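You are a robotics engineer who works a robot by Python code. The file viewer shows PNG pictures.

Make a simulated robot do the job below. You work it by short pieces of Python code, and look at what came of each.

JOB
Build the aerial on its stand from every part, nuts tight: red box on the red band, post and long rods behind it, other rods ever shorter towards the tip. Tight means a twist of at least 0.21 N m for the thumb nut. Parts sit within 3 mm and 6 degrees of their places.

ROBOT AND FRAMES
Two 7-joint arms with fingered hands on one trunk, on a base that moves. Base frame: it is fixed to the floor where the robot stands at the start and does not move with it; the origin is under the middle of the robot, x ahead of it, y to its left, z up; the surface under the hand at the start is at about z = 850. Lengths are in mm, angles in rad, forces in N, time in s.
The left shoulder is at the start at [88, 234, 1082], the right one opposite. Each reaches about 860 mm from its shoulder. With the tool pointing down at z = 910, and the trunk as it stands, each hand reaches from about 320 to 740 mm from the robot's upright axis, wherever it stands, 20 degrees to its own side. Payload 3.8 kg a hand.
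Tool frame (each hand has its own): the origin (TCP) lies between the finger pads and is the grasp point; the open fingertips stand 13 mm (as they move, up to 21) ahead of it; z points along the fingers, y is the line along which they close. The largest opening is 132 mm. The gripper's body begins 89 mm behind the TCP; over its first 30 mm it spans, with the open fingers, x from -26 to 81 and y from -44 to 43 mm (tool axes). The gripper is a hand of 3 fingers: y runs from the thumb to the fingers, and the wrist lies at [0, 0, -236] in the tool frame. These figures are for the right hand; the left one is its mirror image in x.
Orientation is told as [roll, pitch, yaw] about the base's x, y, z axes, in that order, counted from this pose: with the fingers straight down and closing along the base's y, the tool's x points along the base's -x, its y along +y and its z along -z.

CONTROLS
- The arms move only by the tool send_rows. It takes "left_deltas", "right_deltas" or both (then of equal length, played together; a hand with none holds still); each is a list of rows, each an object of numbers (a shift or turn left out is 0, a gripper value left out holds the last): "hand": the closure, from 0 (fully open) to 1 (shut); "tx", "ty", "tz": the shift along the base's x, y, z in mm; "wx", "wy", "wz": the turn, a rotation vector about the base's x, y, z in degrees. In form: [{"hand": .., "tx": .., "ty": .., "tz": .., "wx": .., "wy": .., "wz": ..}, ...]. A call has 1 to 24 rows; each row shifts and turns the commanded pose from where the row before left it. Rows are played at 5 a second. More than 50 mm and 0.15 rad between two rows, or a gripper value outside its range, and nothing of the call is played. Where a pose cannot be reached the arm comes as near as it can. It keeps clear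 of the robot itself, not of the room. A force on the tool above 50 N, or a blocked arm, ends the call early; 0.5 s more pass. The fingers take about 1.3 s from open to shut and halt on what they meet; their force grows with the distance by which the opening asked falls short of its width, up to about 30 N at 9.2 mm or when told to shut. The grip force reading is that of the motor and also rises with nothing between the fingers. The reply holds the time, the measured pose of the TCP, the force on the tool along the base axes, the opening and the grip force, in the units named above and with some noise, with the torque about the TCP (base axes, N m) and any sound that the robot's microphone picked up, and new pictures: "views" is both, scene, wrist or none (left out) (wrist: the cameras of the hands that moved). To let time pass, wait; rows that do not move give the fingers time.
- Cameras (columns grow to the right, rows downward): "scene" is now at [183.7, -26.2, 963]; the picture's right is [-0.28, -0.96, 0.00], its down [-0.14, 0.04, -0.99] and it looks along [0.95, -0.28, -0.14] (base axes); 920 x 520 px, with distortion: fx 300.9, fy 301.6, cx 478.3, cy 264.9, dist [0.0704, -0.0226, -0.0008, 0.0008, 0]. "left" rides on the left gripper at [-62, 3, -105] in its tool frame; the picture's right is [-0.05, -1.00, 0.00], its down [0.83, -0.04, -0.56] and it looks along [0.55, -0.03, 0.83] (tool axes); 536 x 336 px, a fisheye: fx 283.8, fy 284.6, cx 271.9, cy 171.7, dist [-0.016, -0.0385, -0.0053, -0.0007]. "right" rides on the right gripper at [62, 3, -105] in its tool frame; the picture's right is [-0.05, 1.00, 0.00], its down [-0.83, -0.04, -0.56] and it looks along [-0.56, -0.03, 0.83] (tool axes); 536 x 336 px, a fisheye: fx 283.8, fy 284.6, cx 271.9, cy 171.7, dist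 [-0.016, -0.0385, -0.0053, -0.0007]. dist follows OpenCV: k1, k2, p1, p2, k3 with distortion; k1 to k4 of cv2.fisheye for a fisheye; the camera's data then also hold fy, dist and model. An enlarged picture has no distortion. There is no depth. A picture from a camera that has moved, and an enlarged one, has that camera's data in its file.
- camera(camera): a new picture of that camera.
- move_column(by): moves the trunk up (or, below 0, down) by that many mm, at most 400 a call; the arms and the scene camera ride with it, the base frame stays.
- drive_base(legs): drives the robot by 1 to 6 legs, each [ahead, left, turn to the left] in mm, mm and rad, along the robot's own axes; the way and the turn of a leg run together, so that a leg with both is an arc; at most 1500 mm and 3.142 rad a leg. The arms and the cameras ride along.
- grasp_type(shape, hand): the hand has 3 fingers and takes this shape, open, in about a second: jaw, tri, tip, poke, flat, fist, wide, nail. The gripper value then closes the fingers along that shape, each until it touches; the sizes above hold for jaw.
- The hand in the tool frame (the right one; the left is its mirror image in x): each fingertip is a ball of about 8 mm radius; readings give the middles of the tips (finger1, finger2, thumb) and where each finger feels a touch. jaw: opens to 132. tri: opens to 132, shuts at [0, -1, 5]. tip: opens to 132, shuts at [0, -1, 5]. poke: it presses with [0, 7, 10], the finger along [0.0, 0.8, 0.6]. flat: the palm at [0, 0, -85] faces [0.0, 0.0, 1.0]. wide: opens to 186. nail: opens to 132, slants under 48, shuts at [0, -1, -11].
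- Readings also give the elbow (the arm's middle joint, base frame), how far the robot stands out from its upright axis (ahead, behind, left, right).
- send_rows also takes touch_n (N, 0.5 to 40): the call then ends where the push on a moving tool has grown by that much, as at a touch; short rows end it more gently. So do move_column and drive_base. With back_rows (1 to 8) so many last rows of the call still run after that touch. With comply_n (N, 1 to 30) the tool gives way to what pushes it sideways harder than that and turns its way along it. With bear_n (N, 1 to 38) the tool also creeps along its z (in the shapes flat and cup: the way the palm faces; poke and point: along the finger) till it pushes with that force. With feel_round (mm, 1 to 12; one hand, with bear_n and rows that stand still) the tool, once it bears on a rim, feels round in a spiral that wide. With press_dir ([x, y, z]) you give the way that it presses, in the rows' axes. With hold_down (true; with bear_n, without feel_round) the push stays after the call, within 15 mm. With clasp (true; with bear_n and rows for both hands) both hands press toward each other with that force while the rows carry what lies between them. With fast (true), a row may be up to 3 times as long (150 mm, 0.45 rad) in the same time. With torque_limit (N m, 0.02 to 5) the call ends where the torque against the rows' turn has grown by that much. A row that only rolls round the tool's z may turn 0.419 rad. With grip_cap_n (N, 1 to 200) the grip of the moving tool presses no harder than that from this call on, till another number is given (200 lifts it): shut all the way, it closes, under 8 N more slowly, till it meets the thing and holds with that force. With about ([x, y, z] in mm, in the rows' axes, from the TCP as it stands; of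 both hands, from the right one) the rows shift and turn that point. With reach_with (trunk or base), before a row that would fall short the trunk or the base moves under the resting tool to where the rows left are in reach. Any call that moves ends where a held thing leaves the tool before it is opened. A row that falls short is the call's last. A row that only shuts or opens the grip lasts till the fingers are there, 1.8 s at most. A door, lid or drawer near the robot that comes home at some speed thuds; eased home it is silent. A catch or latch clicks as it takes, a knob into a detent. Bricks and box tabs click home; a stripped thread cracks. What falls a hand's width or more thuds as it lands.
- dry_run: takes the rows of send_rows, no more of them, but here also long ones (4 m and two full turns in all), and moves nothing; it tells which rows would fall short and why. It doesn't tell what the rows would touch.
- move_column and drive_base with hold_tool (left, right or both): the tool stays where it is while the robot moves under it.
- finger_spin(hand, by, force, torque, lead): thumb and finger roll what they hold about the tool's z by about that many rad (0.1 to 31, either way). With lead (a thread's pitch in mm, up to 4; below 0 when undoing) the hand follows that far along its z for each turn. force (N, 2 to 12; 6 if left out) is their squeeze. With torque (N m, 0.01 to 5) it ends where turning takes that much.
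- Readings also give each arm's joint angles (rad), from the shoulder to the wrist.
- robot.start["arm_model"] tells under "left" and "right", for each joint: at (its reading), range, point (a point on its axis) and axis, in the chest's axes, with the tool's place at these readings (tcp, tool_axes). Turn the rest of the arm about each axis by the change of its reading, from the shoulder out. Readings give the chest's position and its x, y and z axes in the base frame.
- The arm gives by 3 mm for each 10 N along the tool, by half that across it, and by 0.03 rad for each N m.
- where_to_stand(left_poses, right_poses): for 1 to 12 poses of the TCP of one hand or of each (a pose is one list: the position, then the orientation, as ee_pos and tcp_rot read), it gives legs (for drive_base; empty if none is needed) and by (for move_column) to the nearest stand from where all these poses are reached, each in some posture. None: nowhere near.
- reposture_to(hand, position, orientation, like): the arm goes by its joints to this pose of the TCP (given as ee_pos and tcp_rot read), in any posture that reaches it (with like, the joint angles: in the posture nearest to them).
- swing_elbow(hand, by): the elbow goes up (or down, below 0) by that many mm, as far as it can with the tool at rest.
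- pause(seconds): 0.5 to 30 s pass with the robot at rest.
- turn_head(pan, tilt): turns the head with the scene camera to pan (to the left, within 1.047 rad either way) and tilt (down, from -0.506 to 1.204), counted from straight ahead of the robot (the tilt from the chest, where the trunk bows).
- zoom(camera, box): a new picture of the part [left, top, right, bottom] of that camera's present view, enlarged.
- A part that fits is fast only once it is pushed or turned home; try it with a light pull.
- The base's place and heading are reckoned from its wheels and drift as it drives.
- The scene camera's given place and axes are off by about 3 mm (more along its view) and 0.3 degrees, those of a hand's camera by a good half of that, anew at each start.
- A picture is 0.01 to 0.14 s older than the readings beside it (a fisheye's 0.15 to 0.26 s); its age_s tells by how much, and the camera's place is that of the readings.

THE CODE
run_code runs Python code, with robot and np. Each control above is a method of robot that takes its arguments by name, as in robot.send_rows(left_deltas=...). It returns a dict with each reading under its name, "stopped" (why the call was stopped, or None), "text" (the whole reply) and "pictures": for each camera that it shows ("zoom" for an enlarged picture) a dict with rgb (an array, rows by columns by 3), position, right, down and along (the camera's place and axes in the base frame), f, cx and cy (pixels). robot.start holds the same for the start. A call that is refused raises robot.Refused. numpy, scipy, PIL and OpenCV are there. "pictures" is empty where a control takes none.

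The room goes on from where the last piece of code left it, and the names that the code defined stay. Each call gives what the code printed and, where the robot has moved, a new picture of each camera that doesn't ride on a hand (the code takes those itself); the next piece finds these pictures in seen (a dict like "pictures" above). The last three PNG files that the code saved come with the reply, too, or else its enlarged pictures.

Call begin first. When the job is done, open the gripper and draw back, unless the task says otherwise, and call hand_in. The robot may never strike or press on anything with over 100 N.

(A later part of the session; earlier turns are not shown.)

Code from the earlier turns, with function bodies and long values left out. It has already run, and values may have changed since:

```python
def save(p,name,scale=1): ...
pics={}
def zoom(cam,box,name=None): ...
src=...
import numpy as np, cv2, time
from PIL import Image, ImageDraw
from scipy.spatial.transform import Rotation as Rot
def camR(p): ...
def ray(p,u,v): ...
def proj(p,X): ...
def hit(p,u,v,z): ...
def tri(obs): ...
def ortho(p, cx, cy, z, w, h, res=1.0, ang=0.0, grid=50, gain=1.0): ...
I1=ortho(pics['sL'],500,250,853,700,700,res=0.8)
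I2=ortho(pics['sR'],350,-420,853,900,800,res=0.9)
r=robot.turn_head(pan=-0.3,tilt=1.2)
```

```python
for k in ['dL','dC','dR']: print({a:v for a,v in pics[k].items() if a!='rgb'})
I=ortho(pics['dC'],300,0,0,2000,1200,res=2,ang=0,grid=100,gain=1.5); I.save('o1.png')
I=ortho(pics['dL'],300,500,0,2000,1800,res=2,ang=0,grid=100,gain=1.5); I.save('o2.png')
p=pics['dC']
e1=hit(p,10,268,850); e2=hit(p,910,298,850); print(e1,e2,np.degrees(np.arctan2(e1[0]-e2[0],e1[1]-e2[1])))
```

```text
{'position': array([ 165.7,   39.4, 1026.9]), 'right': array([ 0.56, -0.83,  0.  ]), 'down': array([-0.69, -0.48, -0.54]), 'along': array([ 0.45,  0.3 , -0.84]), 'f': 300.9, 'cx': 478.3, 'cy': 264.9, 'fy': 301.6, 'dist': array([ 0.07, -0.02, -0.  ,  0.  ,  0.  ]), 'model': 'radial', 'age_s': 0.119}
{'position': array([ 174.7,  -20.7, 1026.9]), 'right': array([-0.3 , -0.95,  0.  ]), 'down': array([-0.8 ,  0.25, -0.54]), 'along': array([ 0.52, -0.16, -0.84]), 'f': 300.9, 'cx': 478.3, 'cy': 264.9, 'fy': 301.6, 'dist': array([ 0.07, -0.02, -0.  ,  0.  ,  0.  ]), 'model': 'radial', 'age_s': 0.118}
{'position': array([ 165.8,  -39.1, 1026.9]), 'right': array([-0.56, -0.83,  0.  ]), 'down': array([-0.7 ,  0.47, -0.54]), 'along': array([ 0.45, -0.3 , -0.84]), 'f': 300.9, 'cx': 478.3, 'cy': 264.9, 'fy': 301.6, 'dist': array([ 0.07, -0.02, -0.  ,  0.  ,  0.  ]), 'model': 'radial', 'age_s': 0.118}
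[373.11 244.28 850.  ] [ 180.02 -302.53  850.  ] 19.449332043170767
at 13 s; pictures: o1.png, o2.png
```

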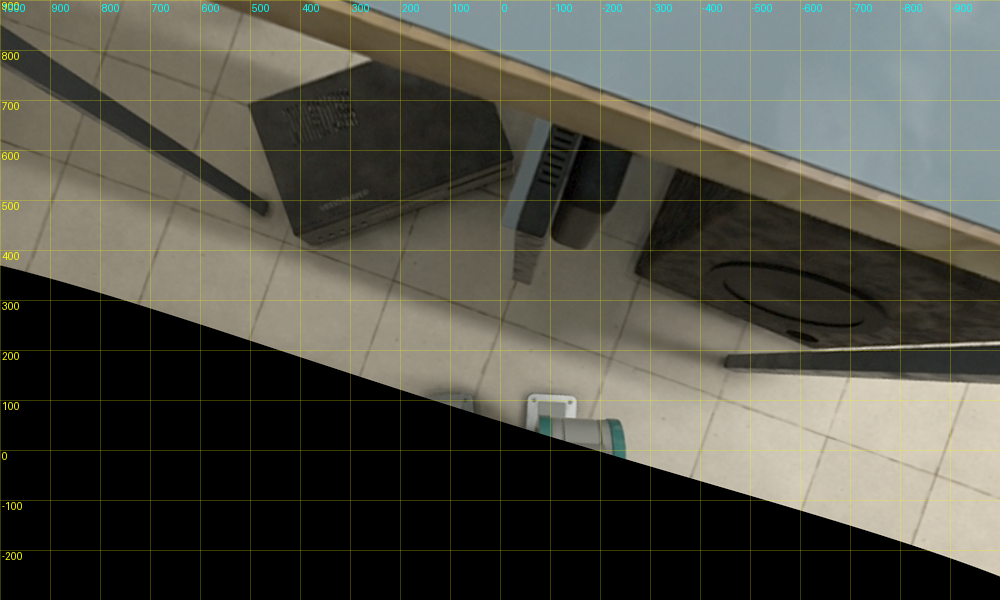

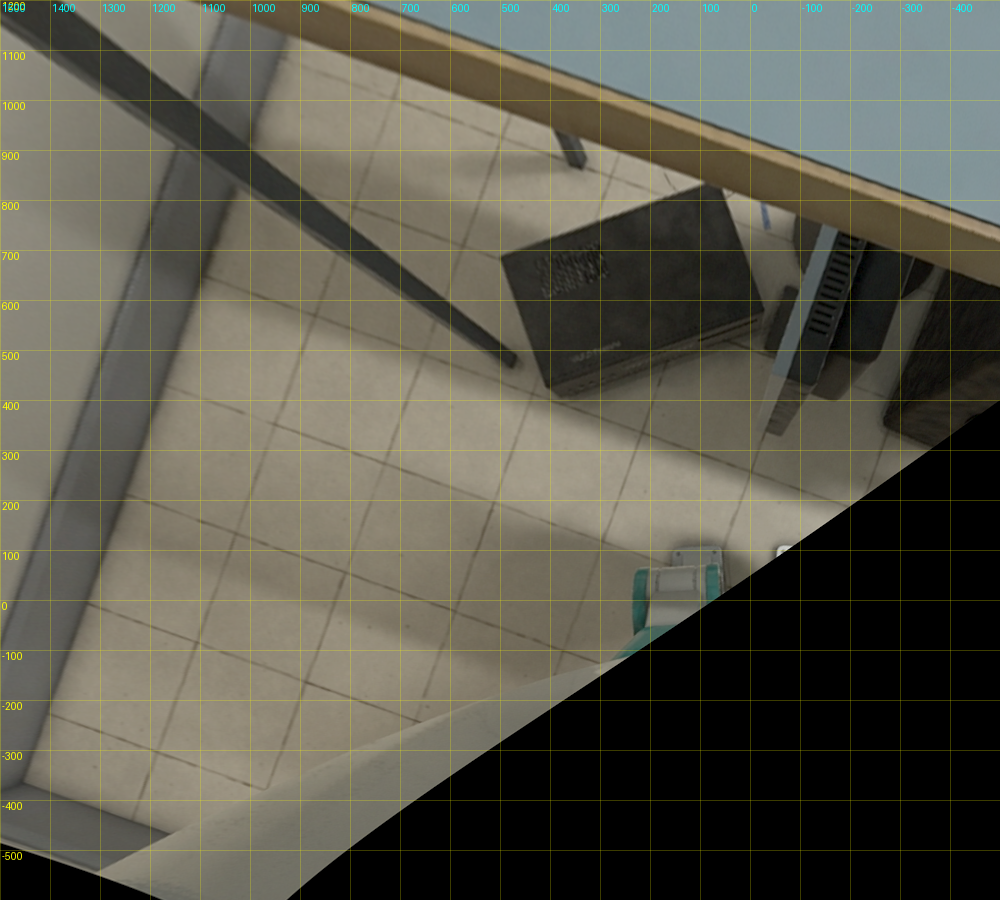

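```python
src = r'''
TH=-0.3395
def Rz(a): return Rot.from_euler('z',a).as_matrix()
def Ry(a): return Rot.from_euler('y',a).as_matrix()
def Rx(a): return Rot.from_euler('x',a).as_matrix()
RW=Rz(TH)   # W -> base
R0=np.diag([-1.,1,-1])
D=np.pi/180
S={}
LOG=[]
def upd(r):
    for k,v in r.items():
        if k not in('pictures',): S[k]=v
    S['stopped']=r.get('stopped')
    LOG.append({k:v for k,v in r.items() if k!='pictures'})
    return r
def pose(h,r=None):
    r=r or S
    p=RW.T@np.array(r[h+'_ee_pos']); R=RW.T@Rot.from_euler('xyz',r[h+'_tcp_rot']).as_matrix()@R0
    return p,R
def rpy(R): return Rot.from_matrix(R@R0).as_euler('xyz',degrees=True)
def ori(yaw=0,pitch=0,roll=0): return Rz(yaw*D)@Ry(pitch*D)@Rx(roll*D)@R0
def force(h,r=None): return RW.T@np.array((r or S)[h+'_contact_force'])
def torque(h,r=None): return RW.T@np.array((r or S)[h+'_ft_torque'])
def tobase(p,R): return [float(x) for x in RW@np.array(p,float)]+[float(x) for x in Rot.from_matrix(RW@R@R0).as_euler('xyz')]
STD=('time_s','left_','right_','trunk travel','robot x','stands out','chest ','head pan')
def extra(r): return ' | '.join(l for l in r['text'].split('\n') if not l.startswith(STD) or 'touch' in l.split(':')[0] or 'mean' in l.split(':')[0])
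def st(h,r=None):
    r=r or S
    p,R=pose(h,r); print(h,'p',p,'rpy',rpy(R),'F',force(h,r),'T',torque(h,r),'gap',r[h+'_finger_gap'],'gf',r[h+'_finger_force'],'|',r.get('stopped'),extra(r))
def toW(p):
    q=dict(p)
    for k in('position','right','down','along'): q[k]=RW.T@np.array(p[k],float)
    return q
def row(d=(0,0,0),w=(0,0,0),hand=None):
    d=RW@np.array(d,float); w=RW@np.array(w,float)
    o=dict(tx=float(d[0]),ty=float(d[1]),tz=float(d[2]),wx=float(w[0]),wy=float(w[1]),wz=float(w[2]))
    if hand is not None: o['hand']=float(hand)
    return o
def send(h,rows,**kw):
    for k in('press_dir','about'):
        if k in kw: kw[k]=[float(x) for x in RW@np.array(kw[k],float)]
    return upd(robot.send_rows(**{h+'_deltas':rows},**kw))
def mkrows(d,w,step=40,astep=7.5,hand=None):
    d=np.array(d,float); w=np.array(w,float)
    n=int(max(1,np.ceil(np.linalg.norm(d)/step),np.ceil(np.linalg.norm(w)/astep)))
    return [row(d/n,w/n,hand) for i in range(n)]
def rel(h,d=(0,0,0),w=(0,0,0),step=40,astep=7.5,hand=None,settle=0,**kw):
    rows=mkrows(d,w,step,astep,hand)+[row() for i in range(settle)]
    for i in range(0,len(rows),24):
        r=send(h,rows[i:i+24],**dict(kw))
        if r.get('stopped'): break
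    return r
def delta(h,p=None,R=None):
    p0,R_=pose(h)
    d=np.zeros(3) if p is None else np.array(p,float)-p0
    w=np.zeros(3) if R is None else Rot.from_matrix(R@R_.T).as_rotvec()/D
    return d,w
def goto(h,p=None,R=None,fix=0,tol=0.4,**kw):
    d,w=delta(h,p,R); r=rel(h,d,w,**kw)
    if r.get('stopped'): print('STOPPED',r['stopped'],extra(r)); return r
    for i in range(fix):
        r=wait(0.5)
        d,w=delta(h,p,R)
        if np.linalg.norm(d)<tol and np.linalg.norm(w)<0.25: break
        if np.linalg.norm(d)>15 or np.linalg.norm(w)>5: print('far off',d,w); break
        r=rel(h,d,w)
    return r
def dry(h,p=None,R=None):
    d,w=delta(h,p,R); rows=mkrows(d,w,45,8)
    if len(rows)>24: rows=[row(d/24,w/24) for i in range(24)]
    r=robot.dry_run(**{h+'_deltas':rows}); return r['text']
def wait(s=0.5): return upd(robot.pause(seconds=s))
def cam(c,name=None,scale=1):
    r=robot.camera(camera=c); p=toW(r['pictures'][c])
    if c!='scene': p['tool']=pose(c)
    if name: pics[name]=p; save(p,name+'.png',scale)
    return p
def zoom(c,box,name=None,show=True):
    r=robot.zoom(camera=c,box=[float(b) for b in box]); p=toW(r['pictures']['zoom'])
    if c!='scene': p['tool']=pose(c)
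    if name:
        pics[name]=p
        if show: save(p,name+'.png')
    return p
def head(pan,tilt):
    r=upd(robot.turn_head(pan=float(pan),tilt=float(tilt))); return toW(r['pictures']['scene'])
def basepose():
    x,y,t=S['robot x, y, heading']; q=RW.T@np.array([x,y,0]); return q[0],q[1],t-TH
def drive_to(a,b,t=0.0,**kw):
    a0,b0,t0=basepose(); d=Rz(-t0)@np.array([a-a0,b-b0,0])
    r=upd(robot.drive_base(legs=[[float(d[0]),float(d[1]),float(t-t0)]],**kw)); print('base',np.array(basepose()),r.get('stopped'),extra(r)); return r
def column(by,**kw):
    r=upd(robot.move_column(by=float(by),**kw)); print('chest',RW.T@np.array(S['chest position']),S['trunk travel left (down, up)'],r.get('stopped'),extra(r)); return r
def repost(h,p,R,like=None):
    q=tobase(p,R); kw={} if like is None else dict(like=[float(x) for x in like])
    return upd(robot.reposture_to(hand=h,position=q[:3],orientation=q[3:],**kw))
def shape(h,s): return upd(robot.grasp_type(shape=s,hand=h))
def J(h): return np.array(S[h+'_joint angles'])
'''
open('/workdir/lib2.py','w').write(src); exec(src)
head(0,0.45)
r=upd(robot.drive_base(legs=[[0,0,TH]])); print(r['text'])
for i in range(5):
    wait(0.5); st('left'); st('right')
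```

```text
time_s: 15.6
left_ee_pos: [483.8, -124.9, 1091.9]
left_tcp_rot: [0.001, -0.004, -0.341]
left_contact_force: [-0.3, -0.2, -0.2]
left_ft_torque: [-0.02, 0.01, -0.01]
left_finger_gap: 131.8
left_finger_force: 0.1
left_shape: jaw
left_fingertips: [[-12.6, 74.3, 5.1], [11.3, 74.2, 5.1], [0.4, -75.5, 4.2]]
left_joint angles: [1.775, 0.628, -1.1, 1.342, -1.466, 1.808, -0.457]
left_elbow: [416.2, 155.9, 1255.2]
right_ee_pos: [253.5, -358.7, 1268.7]
right_tcp_rot: [0.0, -0.005, -0.336]
right_contact_force: [0.8, 0.4, -0.5]
right_ft_torque: [0.02, -0.02, 0.02]
right_finger_gap: 132.3
right_finger_force: 0.0
right_shape: jaw
right_fingertips: [[11.9, 73.8, 5.0], [-11.7, 74.1, 4.6], [-0.5, -74.5, 4.3]]
right_joint angles: [-0.241, 2.566, 0.829, 1.553, 2.496, -1.707, -0.976]
right_elbow: [-33.9, -416.6, 1440.8]
trunk travel left (down, up): [-480.0, 2.0]
robot x, y, heading: [0.3, 2.2, -0.338]
stands out: [583.0, 280.0, 359.0, 483.0]
chest position: [-15.9, 4.9, 1182.8]
chest axes: [[0.9344, -0.331, -0.1313], [0.3339, 0.9426, -0.0002], [0.1238, -0.0436, 0.9913]]
head pan, tilt: [0.002, 0.45]
left p [ 497.72   42.9  1091.9 ] rpy [-0.06 -0.23 -0.09] F [-0.63 -0.33  0.1 ] T [-0.04 -0.04 -0.03] gap 131.8 gf 0.1 | None left_mean force: [-0.07, -0.03, -0.03] | right_mean force: [-0.13, 0.3, 0.17]
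right p [ 358.3  -254.19 1268.9 ] rpy [-0.   -0.29  0.2 ] F [-0.18 -0.7  -0.3 ] T [-0.01  0.01  0.  ] gap 132.3 gf 0.0 | None left_mean force: [-0.07, -0.03, -0.03] | right_mean force: [-0.13, 0.3, 0.17]
left p [ 497.72   42.9  1091.9 ] rpy [ 0.06 -0.23 -0.09] F [0.02 0.54 0.2 ] T [ 0.01  0.   -0.01] gap 131.8 gf 0.1 | None left_mean force: [0.09, -0.01, 0.14] | right_mean force: [0.13, 0.02, -0.33]
right p [ 358.21 -254.22 1268.8 ] rpy [ 0.06 -0.23  0.03] F [-0.1   0.28  1.4 ] T [-0.    0.01  0.  ] gap 132.3 gf 0.1 | None left_mean force: [0.09, -0.01, 0.14] | right_mean force: [0.13, 0.02, -0.33]
left p [ 497.66   42.77 1092.  ] rpy [ 0.06 -0.23 -0.09] F [-0.61  0.53  0.  ] T [ 0.   -0.01 -0.01] gap 131.8 gf 0.1 | None left_mean force: [0.15, -0.16, 0.03] | right_mean force: [-0.16, 0.42, -0.05]
right p [ 358.24 -254.32 1268.8 ] rpy [ 0.06 -0.23  0.03] F [ 0.83 -0.24  0.6 ] T [ 0.04  0.03 -0.01] gap 132.3 gf 0.0 | None left_mean force: [0.15, -0.16, 0.03] | right_mean force: [-0.16, 0.42, -0.05]
left p [ 497.66   42.77 1092.  ] rpy [ 0.06 -0.23 -0.09] F [ 0.68 -1.03 -1.1 ] T [-0.01  0.02 -0.03] gap 131.8 gf 0.0 | None left_mean force: [0.38, 0.21, 0.15] | right_mean force: [0.3, 0.16, -0.2]
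right p [ 358.15 -254.35 1268.8 ] rpy [ 0.06 -0.23  0.03] F [1.06 0.59 0.3 ] T [-0.01 -0.01 -0.01] gap 132.3 gf 0.1 | None left_mean force: [0.38, 0.21, 0.15] | right_mean force: [0.3, 0.16, -0.2]
left p [ 497.66   42.77 1092.  ] rpy [ 0.06 -0.23 -0.09] F [0.18 0.38 0.2 ] T [0.02 0.01 0.  ] gap 131.8 gf 0.1 | None left_mean force: [0.08, 0.16, 0.04] | right_mean force: [0.06, -0.27, -0.17]
right p [ 358.15 -254.35 1268.8 ] rpy [ 0.06 -0.23  0.03] F [ 0.45 -0.37 -0.7 ] T [ 0.02 -0.   -0.01] gap 132.3 gf 0.1 | None left_mean force: [0.08, 0.16, 0.04] | right_mean force: [0.06, -0.27, -0.17]
at 18 s; pictures: scene
```

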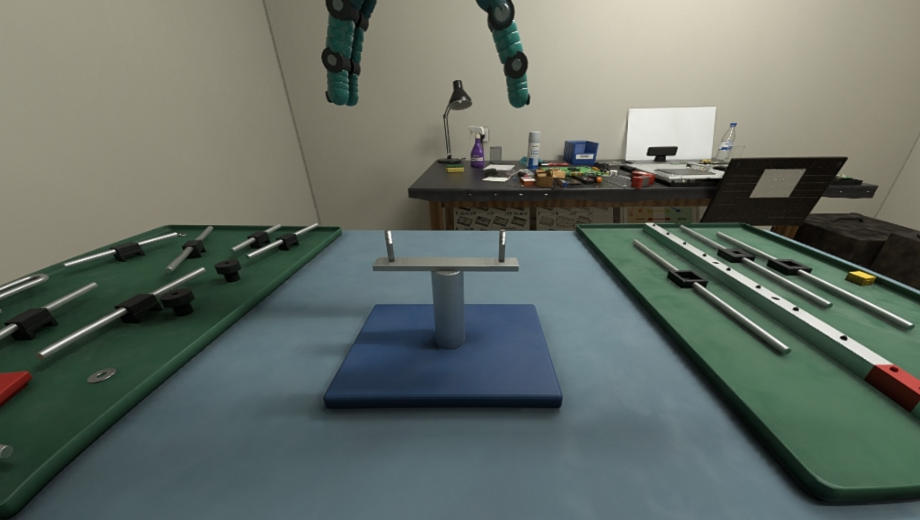

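```python
src=r'''
def look(c,X,half,name=None,show=True,p=None):
    p=p or cam(c); u,v=proj(p,X); H,W=p['rgb'].shape[:2]
    hw=half; hh=half*H/W
    u=min(max(u,hw),W-hw); v=min(max(v,hh),H-hh)
    return zoom(c,[u-hw,v-hh,u+hw,v+hh],name,show)
def crop(p,u,v,r=40,k=6,marks=(),gain=1.0):
    im=p['rgb']; M=np.array([[k,0,-(u-r)*k],[0,k,-(v-r)*k]],float)
    o=cv2.warpAffine(im,M,(2*r*k,2*r*k),flags=cv2.INTER_CUBIC)
    o=np.clip(255*(o/255.)**(1/gain),0,255).astype(np.uint8)
    I=Image.fromarray(o); d=ImageDraw.Draw(I,'RGBA')
    for (a,b) in marks:
        x=(a-u+r)*k;y=(b-v+r)*k; d.line([x-8,y,x+8,y],fill=(255,0,255,255)); d.line([x,y-8,x,y+8],fill=(255,0,255,255))
    return I
def montage(Is,name,cols=3):
    w=max(I.width for I in Is);h=max(I.height for I in Is); n=len(Is); cols=min(cols,n); rows=(n+cols-1)//cols
    M=Image.new('RGB',(w*cols,h*rows))
    for i,I in enumerate(Is): M.paste(I,((i%cols)*w,(i//cols)*h))
    M.save(name+'.png')
def overlay(p,pts=(),lines=(),name=None,scale=1,gain=1.0):
    im=np.clip(255*(p['rgb']/255.)**(1/gain),0,255).astype(np.uint8)
    I=Image.fromarray(im)
    if scale!=1: I=I.resize((int(I.width*scale),int(I.height*scale)),Image.LANCZOS)
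    d=ImageDraw.Draw(I,'RGBA')
    f=lambda X:(proj(p,X)+0.5)*scale-0.5
    for X in pts:
        x,y=f(X); d.line([x-5,y,x+5,y],fill=(255,0,255,255)); d.line([x,y-5,x,y+5],fill=(255,0,255,255))
    for L in lines:
        L=np.array(L,float); Q=np.concatenate([np.linspace(L[i],L[i+1],6) for i in range(len(L)-1)])
        d.line([tuple(q) for q in f(Q)],fill=(255,255,0,170))
    if name: I.save(name+'.png')
    return I
'''
open('/workdir/lib3.py','w').write(src); exec(src)
zoom('scene',[360,205,540,305],'s1')
goto('left',[480,20,1060],ori(0),fix=1); st('left')
p=cam('left','l0',2)
look('left',[450,20,960],120,'l1')
```

```text
left p [ 482.05   20.92 1060.5 ] rpy [ 0.06  0.4  -0.03] F [-0.79 -0.17 -0.3 ] T [-0.03  0.01 -0.01] gap 131.8 gf 0.1 | None left joints allow a turn about the tool's z of: [2.618, -3.491]
at 20 s; pictures: scene, s1.png, l0.png, l1.png
```

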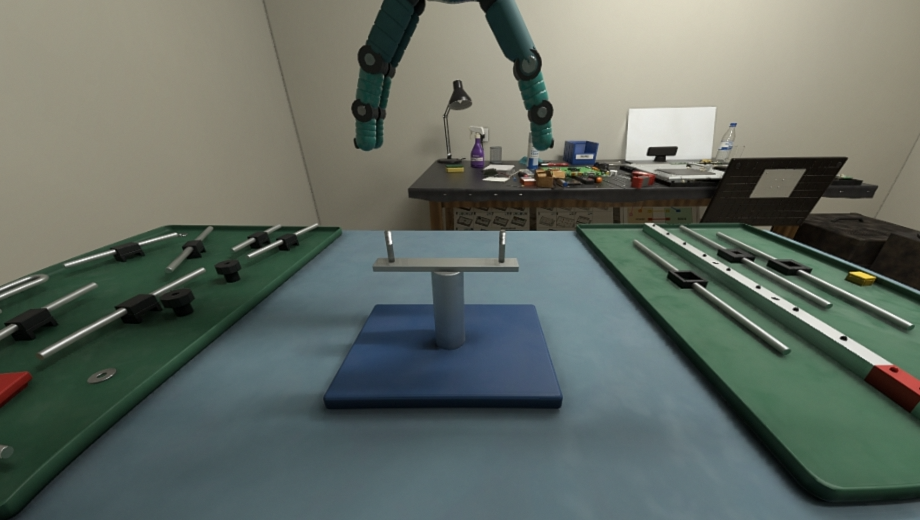

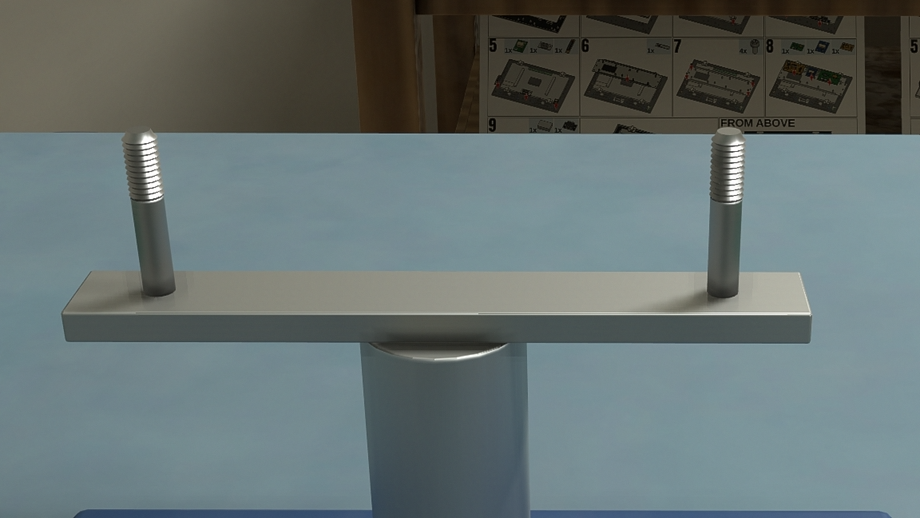

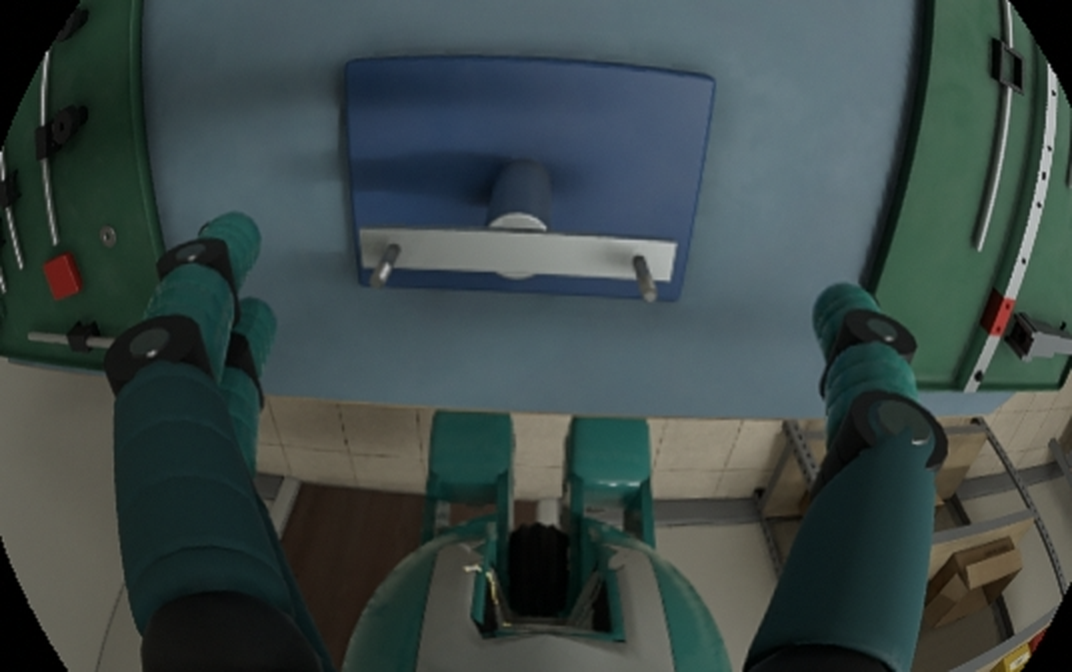

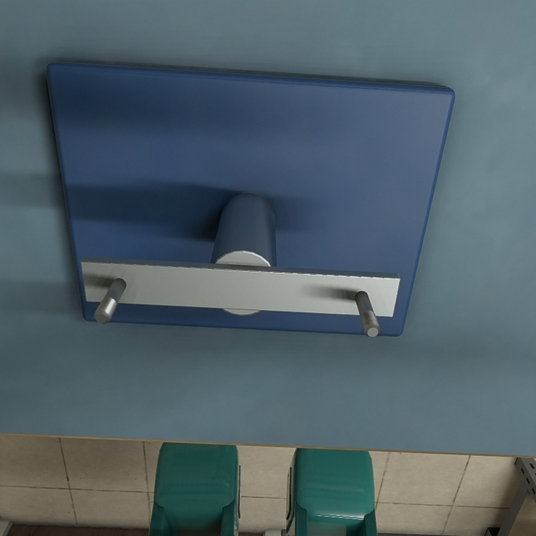

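```python
for r in LOG[-3:]: st('left',r)
for i in range(3): wait(0.5); st('left')
for d in [(-1,0,0),(-1,0,0),(-1,0,0),(1,0,0),(1,0,0),(1,0,0),(0,1,0),(0,1,0),(0,-1,0),(0,-1,0),(0,0,1),(0,0,1),(0,0,-1),(0,0,-1)]:
    rel('left',d); wait(0.5); print(d,end=' '); p,R=pose('left'); print(p,rpy(R),J('left'),S['chest position'])
```

```text
left p [ 476.78   18.11 1058.9 ] rpy [ 0.23 -0.23  0.03] F [-0.41 -0.04 -0.3 ] T [ 0.01  0.03 -0.03] gap 131.8 gf 0.1 | None left joints allow a turn about the tool's z of: [2.618, -3.316]
left p [ 476.88   18.14 1059.2 ] rpy [ 0.11 -0.29 -0.09] F [-0.44  0.06  0.1 ] T [0.   0.02 0.02] gap 131.8 gf 0.0 | None left_mean force: [-0.23, 0.02, 0.01] | right_mean force: [-0.06, 0.18, 0.34]
left p [ 482.05   20.92 1060.5 ] rpy [ 0.06  0.4  -0.03] F [-0.79 -0.17 -0.3 ] T [-0.03  0.01 -0.01] gap 131.8 gf 0.1 | None left joints allow a turn about the tool's z of: [2.618, -3.491]
left p [ 482.14   20.96 1060.4 ] rpy [ 0.11  0.23 -0.14] F [ 0.36 -0.4  -0.7 ] T [ 0.02 -0.02  0.01] gap 131.8 gf 0.1 | None left_mean force: [-0.19, 0.02, 0.22] | right_mean force: [-0.34, 0.29, -0.03]
left p [ 482.17   20.86 1060.4 ] rpy [ 0.11  0.23 -0.14] F [-0.81 -0.71 -0.1 ] T [-0.03  0.02  0.02] gap 131.8 gf 0.0 | None left_mean force: [-0.21, 0.04, -0.04] | right_mean force: [0.14, -0.01, 0.51]
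left p [ 482.17   20.86 1060.4 ] rpy [ 0.11  0.23 -0.14] F [-0.41 -0.04 -1.  ] T [0.   0.   0.03] gap 131.8 gf 0.2 | None left_mean force: [0.35, 0.35, 0.13] | right_mean force: [-0.12, -0.03, -0.03]
(-1, 0, 0) [ 482.14   20.96 1060.4 ] [ 0.11  0.23 -0.14] [ 1.77  0.61 -1.18  1.4  -1.45  1.72 -0.39] [-16.4, 4.8, 1183.1]
(-1, 0, 0) [ 479.83   22.69 1060.5 ] [ 0.11  0.23 -0.14] [ 1.77  0.61 -1.18  1.4  -1.44  1.72 -0.39] [-16.4, 4.8, 1183.1]
(-1, 0, 0) [ 479.11   22.33 1060.7 ] [ 0.11  0.23 -0.14] [ 1.77  0.61 -1.18  1.41 -1.44  1.72 -0.39] [-16.4, 4.8, 1183.1]
(1, 0, 0) [ 479.11   22.33 1060.8 ] [ 0.11  0.23 -0.14] [ 1.77  0.61 -1.18  1.41 -1.44  1.72 -0.39] [-16.4, 4.8, 1183.1]
(1, 0, 0) [ 479.89   22.81 1059.7 ] [ 0.11  0.23 -0.14] [ 1.77  0.61 -1.18  1.4  -1.44  1.72 -0.39] [-16.4, 4.8, 1183.1]
(1, 0, 0) [ 480.29   22.   1061.4 ] [-0.06  0.23 -0.09] [ 1.77  0.61 -1.18  1.4  -1.44  1.72 -0.39] [-16.4, 4.8, 1183.1]
(0, 1, 0) [ 480.14   23.32 1061.5 ] [-0.06  0.23 -0.09] [ 1.77  0.61 -1.18  1.4  -1.44  1.72 -0.39] [-16.4, 4.8, 1183.1]
(0, 1, 0) [ 480.71   24.7  1062.5 ] [-0.06  0.23 -0.09] [ 1.77  0.61 -1.18  1.4  -1.44  1.72 -0.39] [-16.4, 4.8, 1183.1]
(0, -1, 0) [ 481.46   23.47 1062.2 ] [ 0.    0.29 -0.03] [ 1.77  0.61 -1.18  1.4  -1.44  1.72 -0.39] [-16.4, 4.7, 1183.1]
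(0, -1, 0) [ 481.82   22.75 1061.5 ] [ 0.    0.29 -0.03] [ 1.77  0.61 -1.18  1.4  -1.44  1.72 -0.39] [-16.4, 4.7, 1183.1]
(0, 0, 1) [ 480.77   23.34 1061.7 ] [ 0.    0.29 -0.03] [ 1.77  0.61 -1.18  1.4  -1.44  1.72 -0.39] [-16.4, 4.8, 1183.1]
(0, 0, 1) [ 480.9    21.47 1064.5 ] [ 0.    0.29 -0.03] [ 1.77  0.61 -1.18  1.39 -1.44  1.72 -0.39] [-16.4, 4.7, 1183.1]
(0, 0, -1) [ 480.9    21.16 1061.8 ] [ 0.    0.29 -0.03] [ 1.77  0.61 -1.18  1.4  -1.44  1.72 -0.39] [-16.4, 4.8, 1183.1]
(0, 0, -1) [ 481.05   21.95 1062.1 ] [ 0.    0.29 -0.03] [ 1.77  0.61 -1.18  1.4  -1.44  1.72 -0.39] [-16.4, 4.8, 1183.1]
at 35 s; pictures: scene
```

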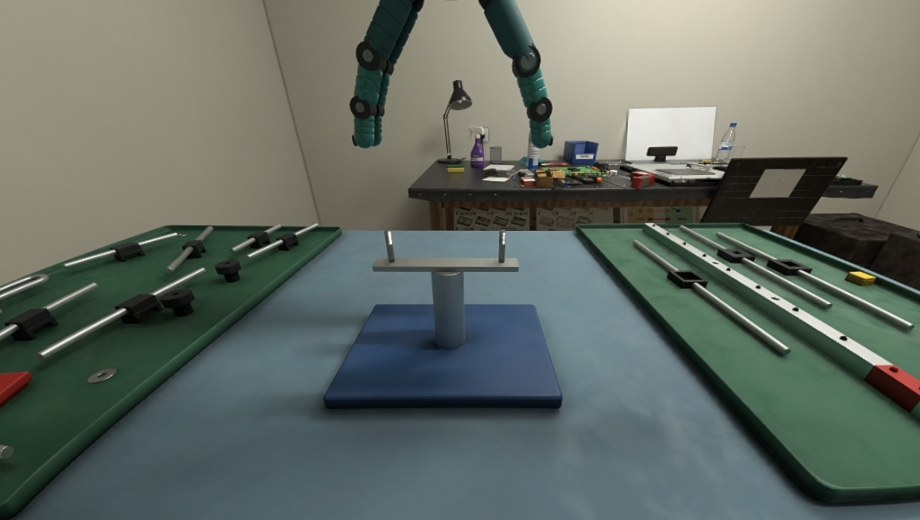

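```python
s1,l1=pics['s1'],pics['l1']
for n,a,b in [('studL',(141,131),(102,318)),('studR',(728,131),(373,332)),('FL',(91,272),(82,262)),('FR',(800,273),(400,278)),('NL',(63,311),(87,303)),('NR',(811,313),(395,317))]:
    print(n,*tri([(s1,*a),(l1,*b)]))
src=r'''
def look(c,X,half,name=None,show=True,p=None):
    p=p or cam(c); u,v=proj(p,X); H,W=p['rgb'].shape[:2]
    hw=half; hh=half*(H/W if c=='scene' else 1)
    u=min(max(u,hw),W-hw); v=min(max(v,hh),H-hh)
    return zoom(c,[u-hw,v-hh,u+hw,v+hh],name,show)
def servo(h,p,R=None,tol=0.5,atol=0.35,n=14,mask=(1,1,1),verbose=False):
    for i in range(n):
        d,w=delta(h,p,R); d=d*np.array(mask)
        if np.linalg.norm(d)<tol and np.linalg.norm(w)<atol: break
        if np.linalg.norm(d)>15 or np.linalg.norm(w)>6: print('far off',d,w); break
        g=0.7 if i<2 else 0.45
        r=send(h,[row(d*g,w*g if np.linalg.norm(w)>0.2 else (0,0,0)),row()])
        if r.get('stopped'): print('STOPPED',r['stopped']); break
    d,w=delta(h,p,R)
    if verbose: print('servo',i,d,w)
    return d,w
'''
open('/workdir/lib4.py','w').write(src); exec(src)
```

```text
studL [446.16  78.75 986.83] [1.83 1.83]
studR [444.68 -20.36 986.59] [0.68 0.68]
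FL [454.73  93.59 956.9 ] [1.45 1.45]
FR [453.82 -34.95 956.45] [0.77 0.77]
NL [437.07  93.34 957.79] [1.81 1.81]
NR [436.3  -35.36 957.14] [0.17 0.17]
at 35 s; pictures: none, as the robot has not moved
```

```python
calL=[]
C=np.array([445,29,957.])
def calview(h,pos,R,lst,half=125):
    r=goto(h,pos,R)
    wait(1.0)
    p=look(h,C,half); p['hand']=h; lst.append(p); st(h)
for yaw,dz,off in [(0,1040,25),(60,1035,25),(120,1035,25),(175,1040,25),(90,1100,60),(0,1110,70),(-60,1035,25),(-120,1035,25),(-60,1100,60)]:
    R=ori(yaw); pos=np.array([445,29,dz])+Rz(yaw*D)@np.array([off,0,0])
    if abs(yaw-rpy(pose('left')[1])[2])>170: goto('left',None,ori((yaw+rpy(pose('left')[1])[2])/2))
    calview('left',pos,R,calL)
montage([Image.fromarray(p['rgb']) for p in calL],'m',3)
```

```text
left p [ 467.61   27.28 1039.4 ] rpy [ 0.    0.29 -0.03] F [ 0.14 -0.69 -0.3 ] T [-0.02 -0.02  0.01] gap 131.8 gf 0.0 | None left_mean force: [-0.29, 0.11, -0.19] | right_mean force: [0.16, 0.07, -0.11]
left p [ 461.25   52.18 1035.  ] rpy [-0.11 -0.23 60.25] F [-0.56 -0.52 -0.1 ] T [ 0.05  0.01 -0.03] gap 131.8 gf 0.1 | None left_mean force: [-0.05, 0.17, 0.07] | right_mean force: [0.2, 0.01, -0.11]
left p [ 432.68   48.99 1035.6 ] rpy [  0.    -0.17 119.78] F [-0.73 -0.04  0.7 ] T [0.02 0.02 0.01] gap 131.8 gf 0.0 | None left_mean force: [-0.05, -0.16, 0.1] | right_mean force: [0.25, -0.13, -0.12]
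left p [ 419.03   30.91 1040.9 ] rpy [  0.06   0.11 174.95] F [-0.41 -0.04 -0.7 ] T [-0.02 -0.01 -0.01] gap 131.8 gf 0.1 | None left_mean force: [-0.23, 0.07, 0.3] | right_mean force: [-0.2, -0.02, 0.49]
left p [ 445.44   89.13 1097.2 ] rpy [ 0.29  0.06 90.44] F [-0.08 -0.67 -0.7 ] T [-0.    0.01 -0.02] gap 131.8 gf 0.1 | None left_mean force: [-0.3, 0.14, -0.06] | right_mean force: [-0.03, -0.04, 0.01]
left p [ 514.58   28.81 1110.8 ] rpy [-0.29  0.17 -0.14] F [-0.09 -0.03 -0.1 ] T [-0.    0.03  0.01] gap 131.8 gf 0.0 | None left_mean force: [-0.08, -0.09, -0.04] | right_mean force: [0.15, 0.11, 0.38]
left p [ 459.2     9.35 1035.3 ] rpy [ -0.4   -0.17 -59.96] F [ 0.37  0.45 -0.7 ] T [-0.03 -0.01  0.01] gap 131.8 gf 0.1 | None left_mean force: [0.04, 0.05, -0.1] | right_mean force: [-0.18, -0.08, 0.13]
left p [ 431.01    6.29 1035.6 ] rpy [   0.46    0.   -119.95] F [ 0.16 -0.16  0.4 ] T [ 0.02 -0.02  0.03] gap 131.8 gf 0.0 | None left_mean force: [-0.16, -0.03, -0.09] | right_mean force: [-0.07, 0.02, -0.06]
left p [ 476.38  -23.08 1101.1 ] rpy [ -0.06   0.11 -60.42] F [ 0.84  0.62 -0.9 ] T [ 0.02  0.02 -0.02] gap 131.8 gf 0.0 | None left_mean force: [0.04, 0.34, 0.2] | right_mean force: [-0.04, 0.31, 0.11]
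at 62 s; pictures: scene, m.png
```

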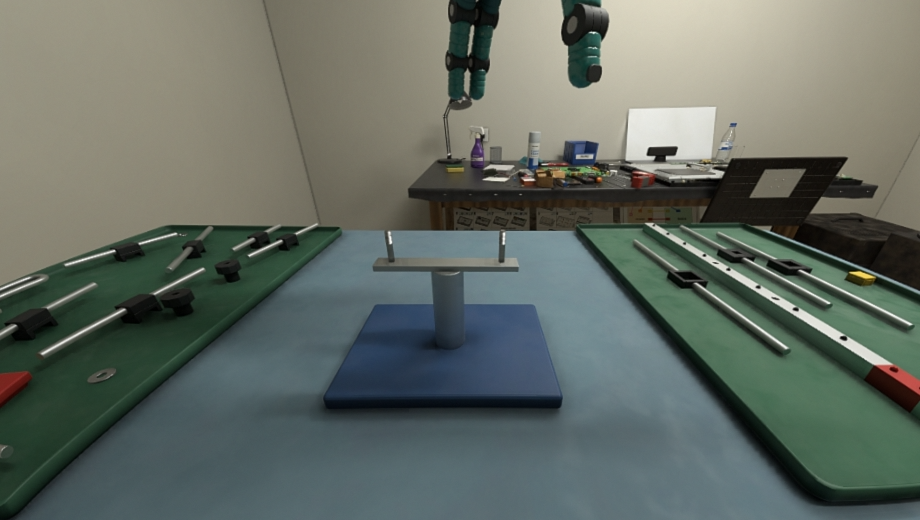

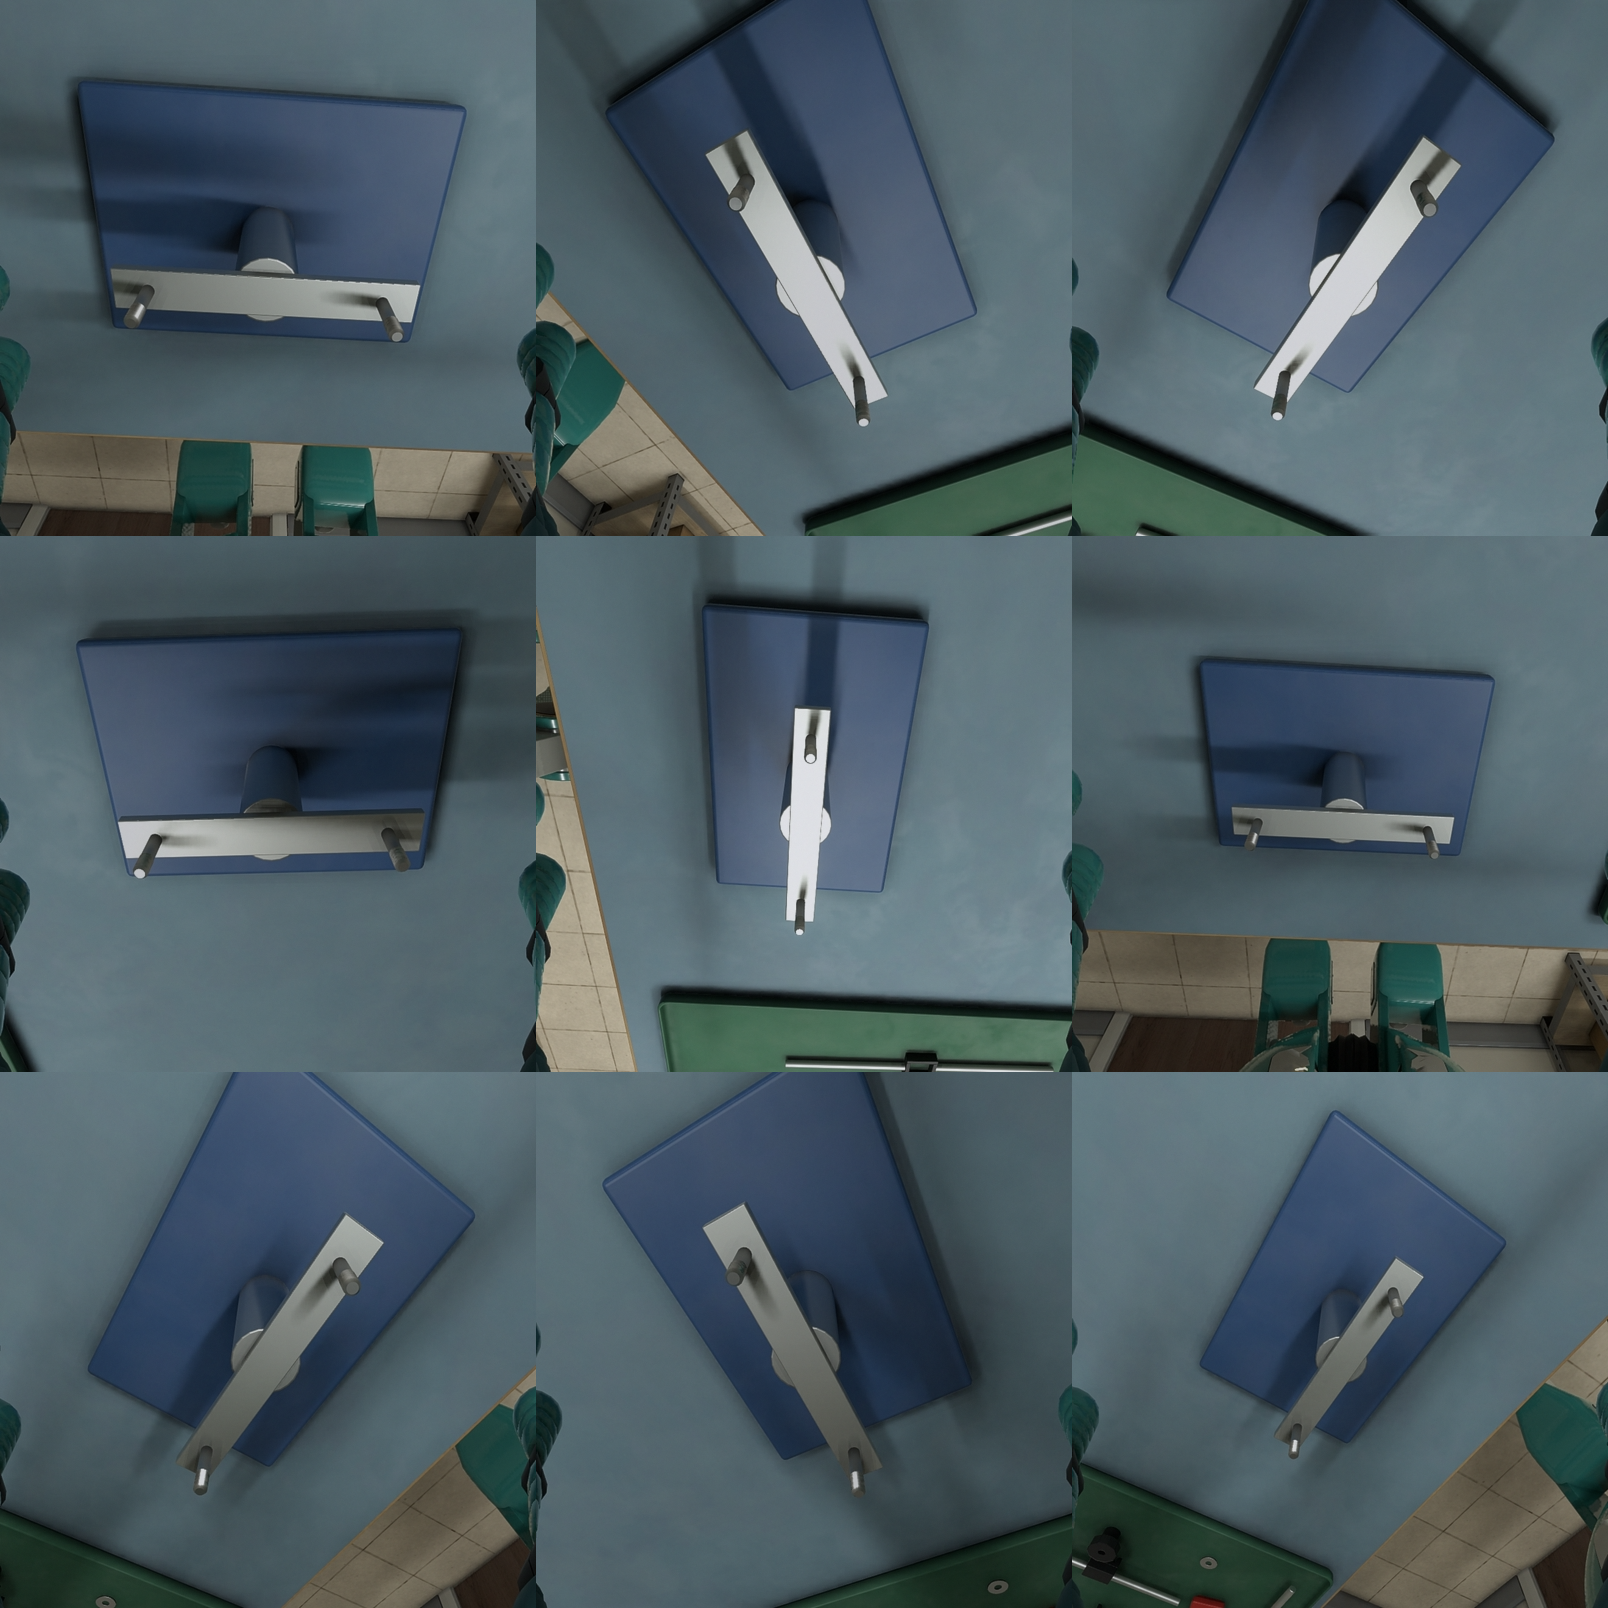

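```python
src=r'''
from scipy.optimize import least_squares
from scipy.ndimage import map_coordinates, gaussian_filter
def corr(p,c):
    q=dict(p); R=camR(p); q['position']=p['position']+R.T@np.array(c[:3]); R2=Rot.from_rotvec(np.array(c[3:6])*D).as_matrix()@R
    q['right'],q['down'],q['along']=R2; return q
def chan(p,w):
    key='_ch'+str(w)
    if key not in p: p[key]=gaussian_filter(p['rgb'].astype(float)@np.array(w,float),0.7)
    return p[key]
def find_edges(p,segs,r,w=(1,0,0),n=14,ming=4,trim=0.08):
    # segs: list of (A,B,inside point or None,pol) ; returns list of (seg index,t,u,v,nx,ny)
    out=[]; G=chan(p,w); H,W=G.shape; s=np.arange(-r,r+0.01,0.25)
    for i,sg in enumerate(segs):
        A,B,Cn=[None if x is None else np.array(x,float) for x in sg[:3]]; pol=sg[3] if len(sg)>3 else 0
        for t in np.linspace(trim,1-trim,n):
            X=A+(B-A)*t; q=proj(p,X); e=proj(p,X+(B-A)*0.01)-q
            if np.linalg.norm(e)<1e-6: continue
            e/=np.linalg.norm(e); nn=np.array([-e[1],e[0]])
            if Cn is not None and (proj(p,Cn)-q)@nn<0: nn=-nn
            P=q+s[:,None]*nn
            if P.min()<2 or P[:,0].max()>W-3 or P[:,1].max()>H-3: continue
            pr=sum(map_coordinates(G,[(P+k*e)[:,1],(P+k*e)[:,0]],order=1) for k in(-1,0,1))/3
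            g=np.zeros_like(pr); g[2:-2]=pr[4:]-pr[:-4]
            g=g*pol if pol else abs(g)
            j=int(np.argmax(g))
            if g[j]<ming or j<3 or j>len(s)-4: continue
            a,b=max(j-3,2),min(j+4,len(s)-2); ww=np.maximum(g[a:b]-0.5*g[j],0); sj=(ww*s[a:b]).sum()/ww.sum()
            out.append((i,t,*(q+sj*nn),*nn))
    return np.array(out).reshape(-1,6)
def edge_res(p,segs,E):
    if len(E)==0: return np.zeros(0)
    A=np.array([s[0] for s in segs],float);B=np.array([s[1] for s in segs],float); i=E[:,0].astype(int)
    X=A[i]+(B[i]-A[i])*E[:,1:2]
    return ((proj(p,X)-E[:,2:4])*E[:,4:6]).sum(1)
def rect(cx,cy,z,yaw,L,Wd):
    # L along b when yaw=0
    R=Rz(yaw*D); c=np.array([cx,cy,z])
    return [c+R@np.array([sx*Wd/2,sy*L/2,0]) for sx,sy in((1,1),(1,-1),(-1,-1),(-1,1))]
def rect_segs(cx,cy,z,yaw,L,Wd,pol=1):
    P=rect(cx,cy,z,yaw,L,Wd); c=np.array([cx,cy,z]); return [(P[i],P[(i+1)%4],c,pol) for i in range(4)]
'''
open('/workdir/lib5.py','w').write(src); exec(src)
def calib(lst,x,fixsize=False,rs=(12,7,4,2.5,2)):
    x=np.array(x,float); x00=x.copy()
    for r in rs:
        Es=[find_edges(corr(p,x[6:]),rect_segs(*x[:6]),r) for p in lst]
        def f(x):
            o=[edge_res(corr(p,x[6:]),rect_segs(*x[:6]),E) for p,E in zip(lst,Es)]
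            o+=[x[6:9]/3,x[9:]/0.3]
            if fixsize: o+=[(x[4:6]-x00[4:6])*30]
            return np.concatenate(o)
        s=least_squares(f,x,loss='soft_l1',f_scale=0.5); x=s.x
        print(r,x,np.median(abs(s.fun)),len(s.fun))
    print([round(float(np.median(abs(edge_res(corr(p,x[6:]),rect_segs(*x[:6]),E)))),2) for p,E in zip(lst,Es)])
    return x
xL=calib(calL,[445.5,29,957,0,130,18,0,0,0,0,0,0])
montage([overlay(corr(p,xL[6:]),lines=[rect(*xL[:6])+rect(*xL[:6])[:1]],pts=[[xL[0],xL[1]+s*50,987] for s in(1,-1)]) for p in calL],'m',3)
```

```text
12 [ 445.16   29.88 1022.51   -0.61  129.93   17.79   -0.03   35.26  -54.25    0.48   -0.06   -0.43] 0.8064013604193832 469
7 [ 445.14   29.87 1030.78   -0.52  129.5    17.64    0.01   39.45  -60.55    0.57   -0.06   -0.32] 0.7681165961845238 456
4 [ 445.16   29.84 1033.14   -0.32  129.85   17.54    0.07   41.41  -63.08    0.43   -0.09   -0.12] 0.6618975607979312 441
2.5 [ 445.31   29.65 1041.11   -0.02  130.28   17.56    0.53   45.72  -70.93    0.47   -0.07    0.2 ] 0.4250869551129225 393
2 [ 445.29   29.5  1035.5     0.46  130.92   17.67    0.37   43.29  -67.84    0.36   -0.19    0.67] 0.3134189998074352 363
[0.14, 0.31, 0.36, 0.44, 0.39, 0.32, 0.16, 0.23, 0.6]
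at 62 s; pictures: m.png
```

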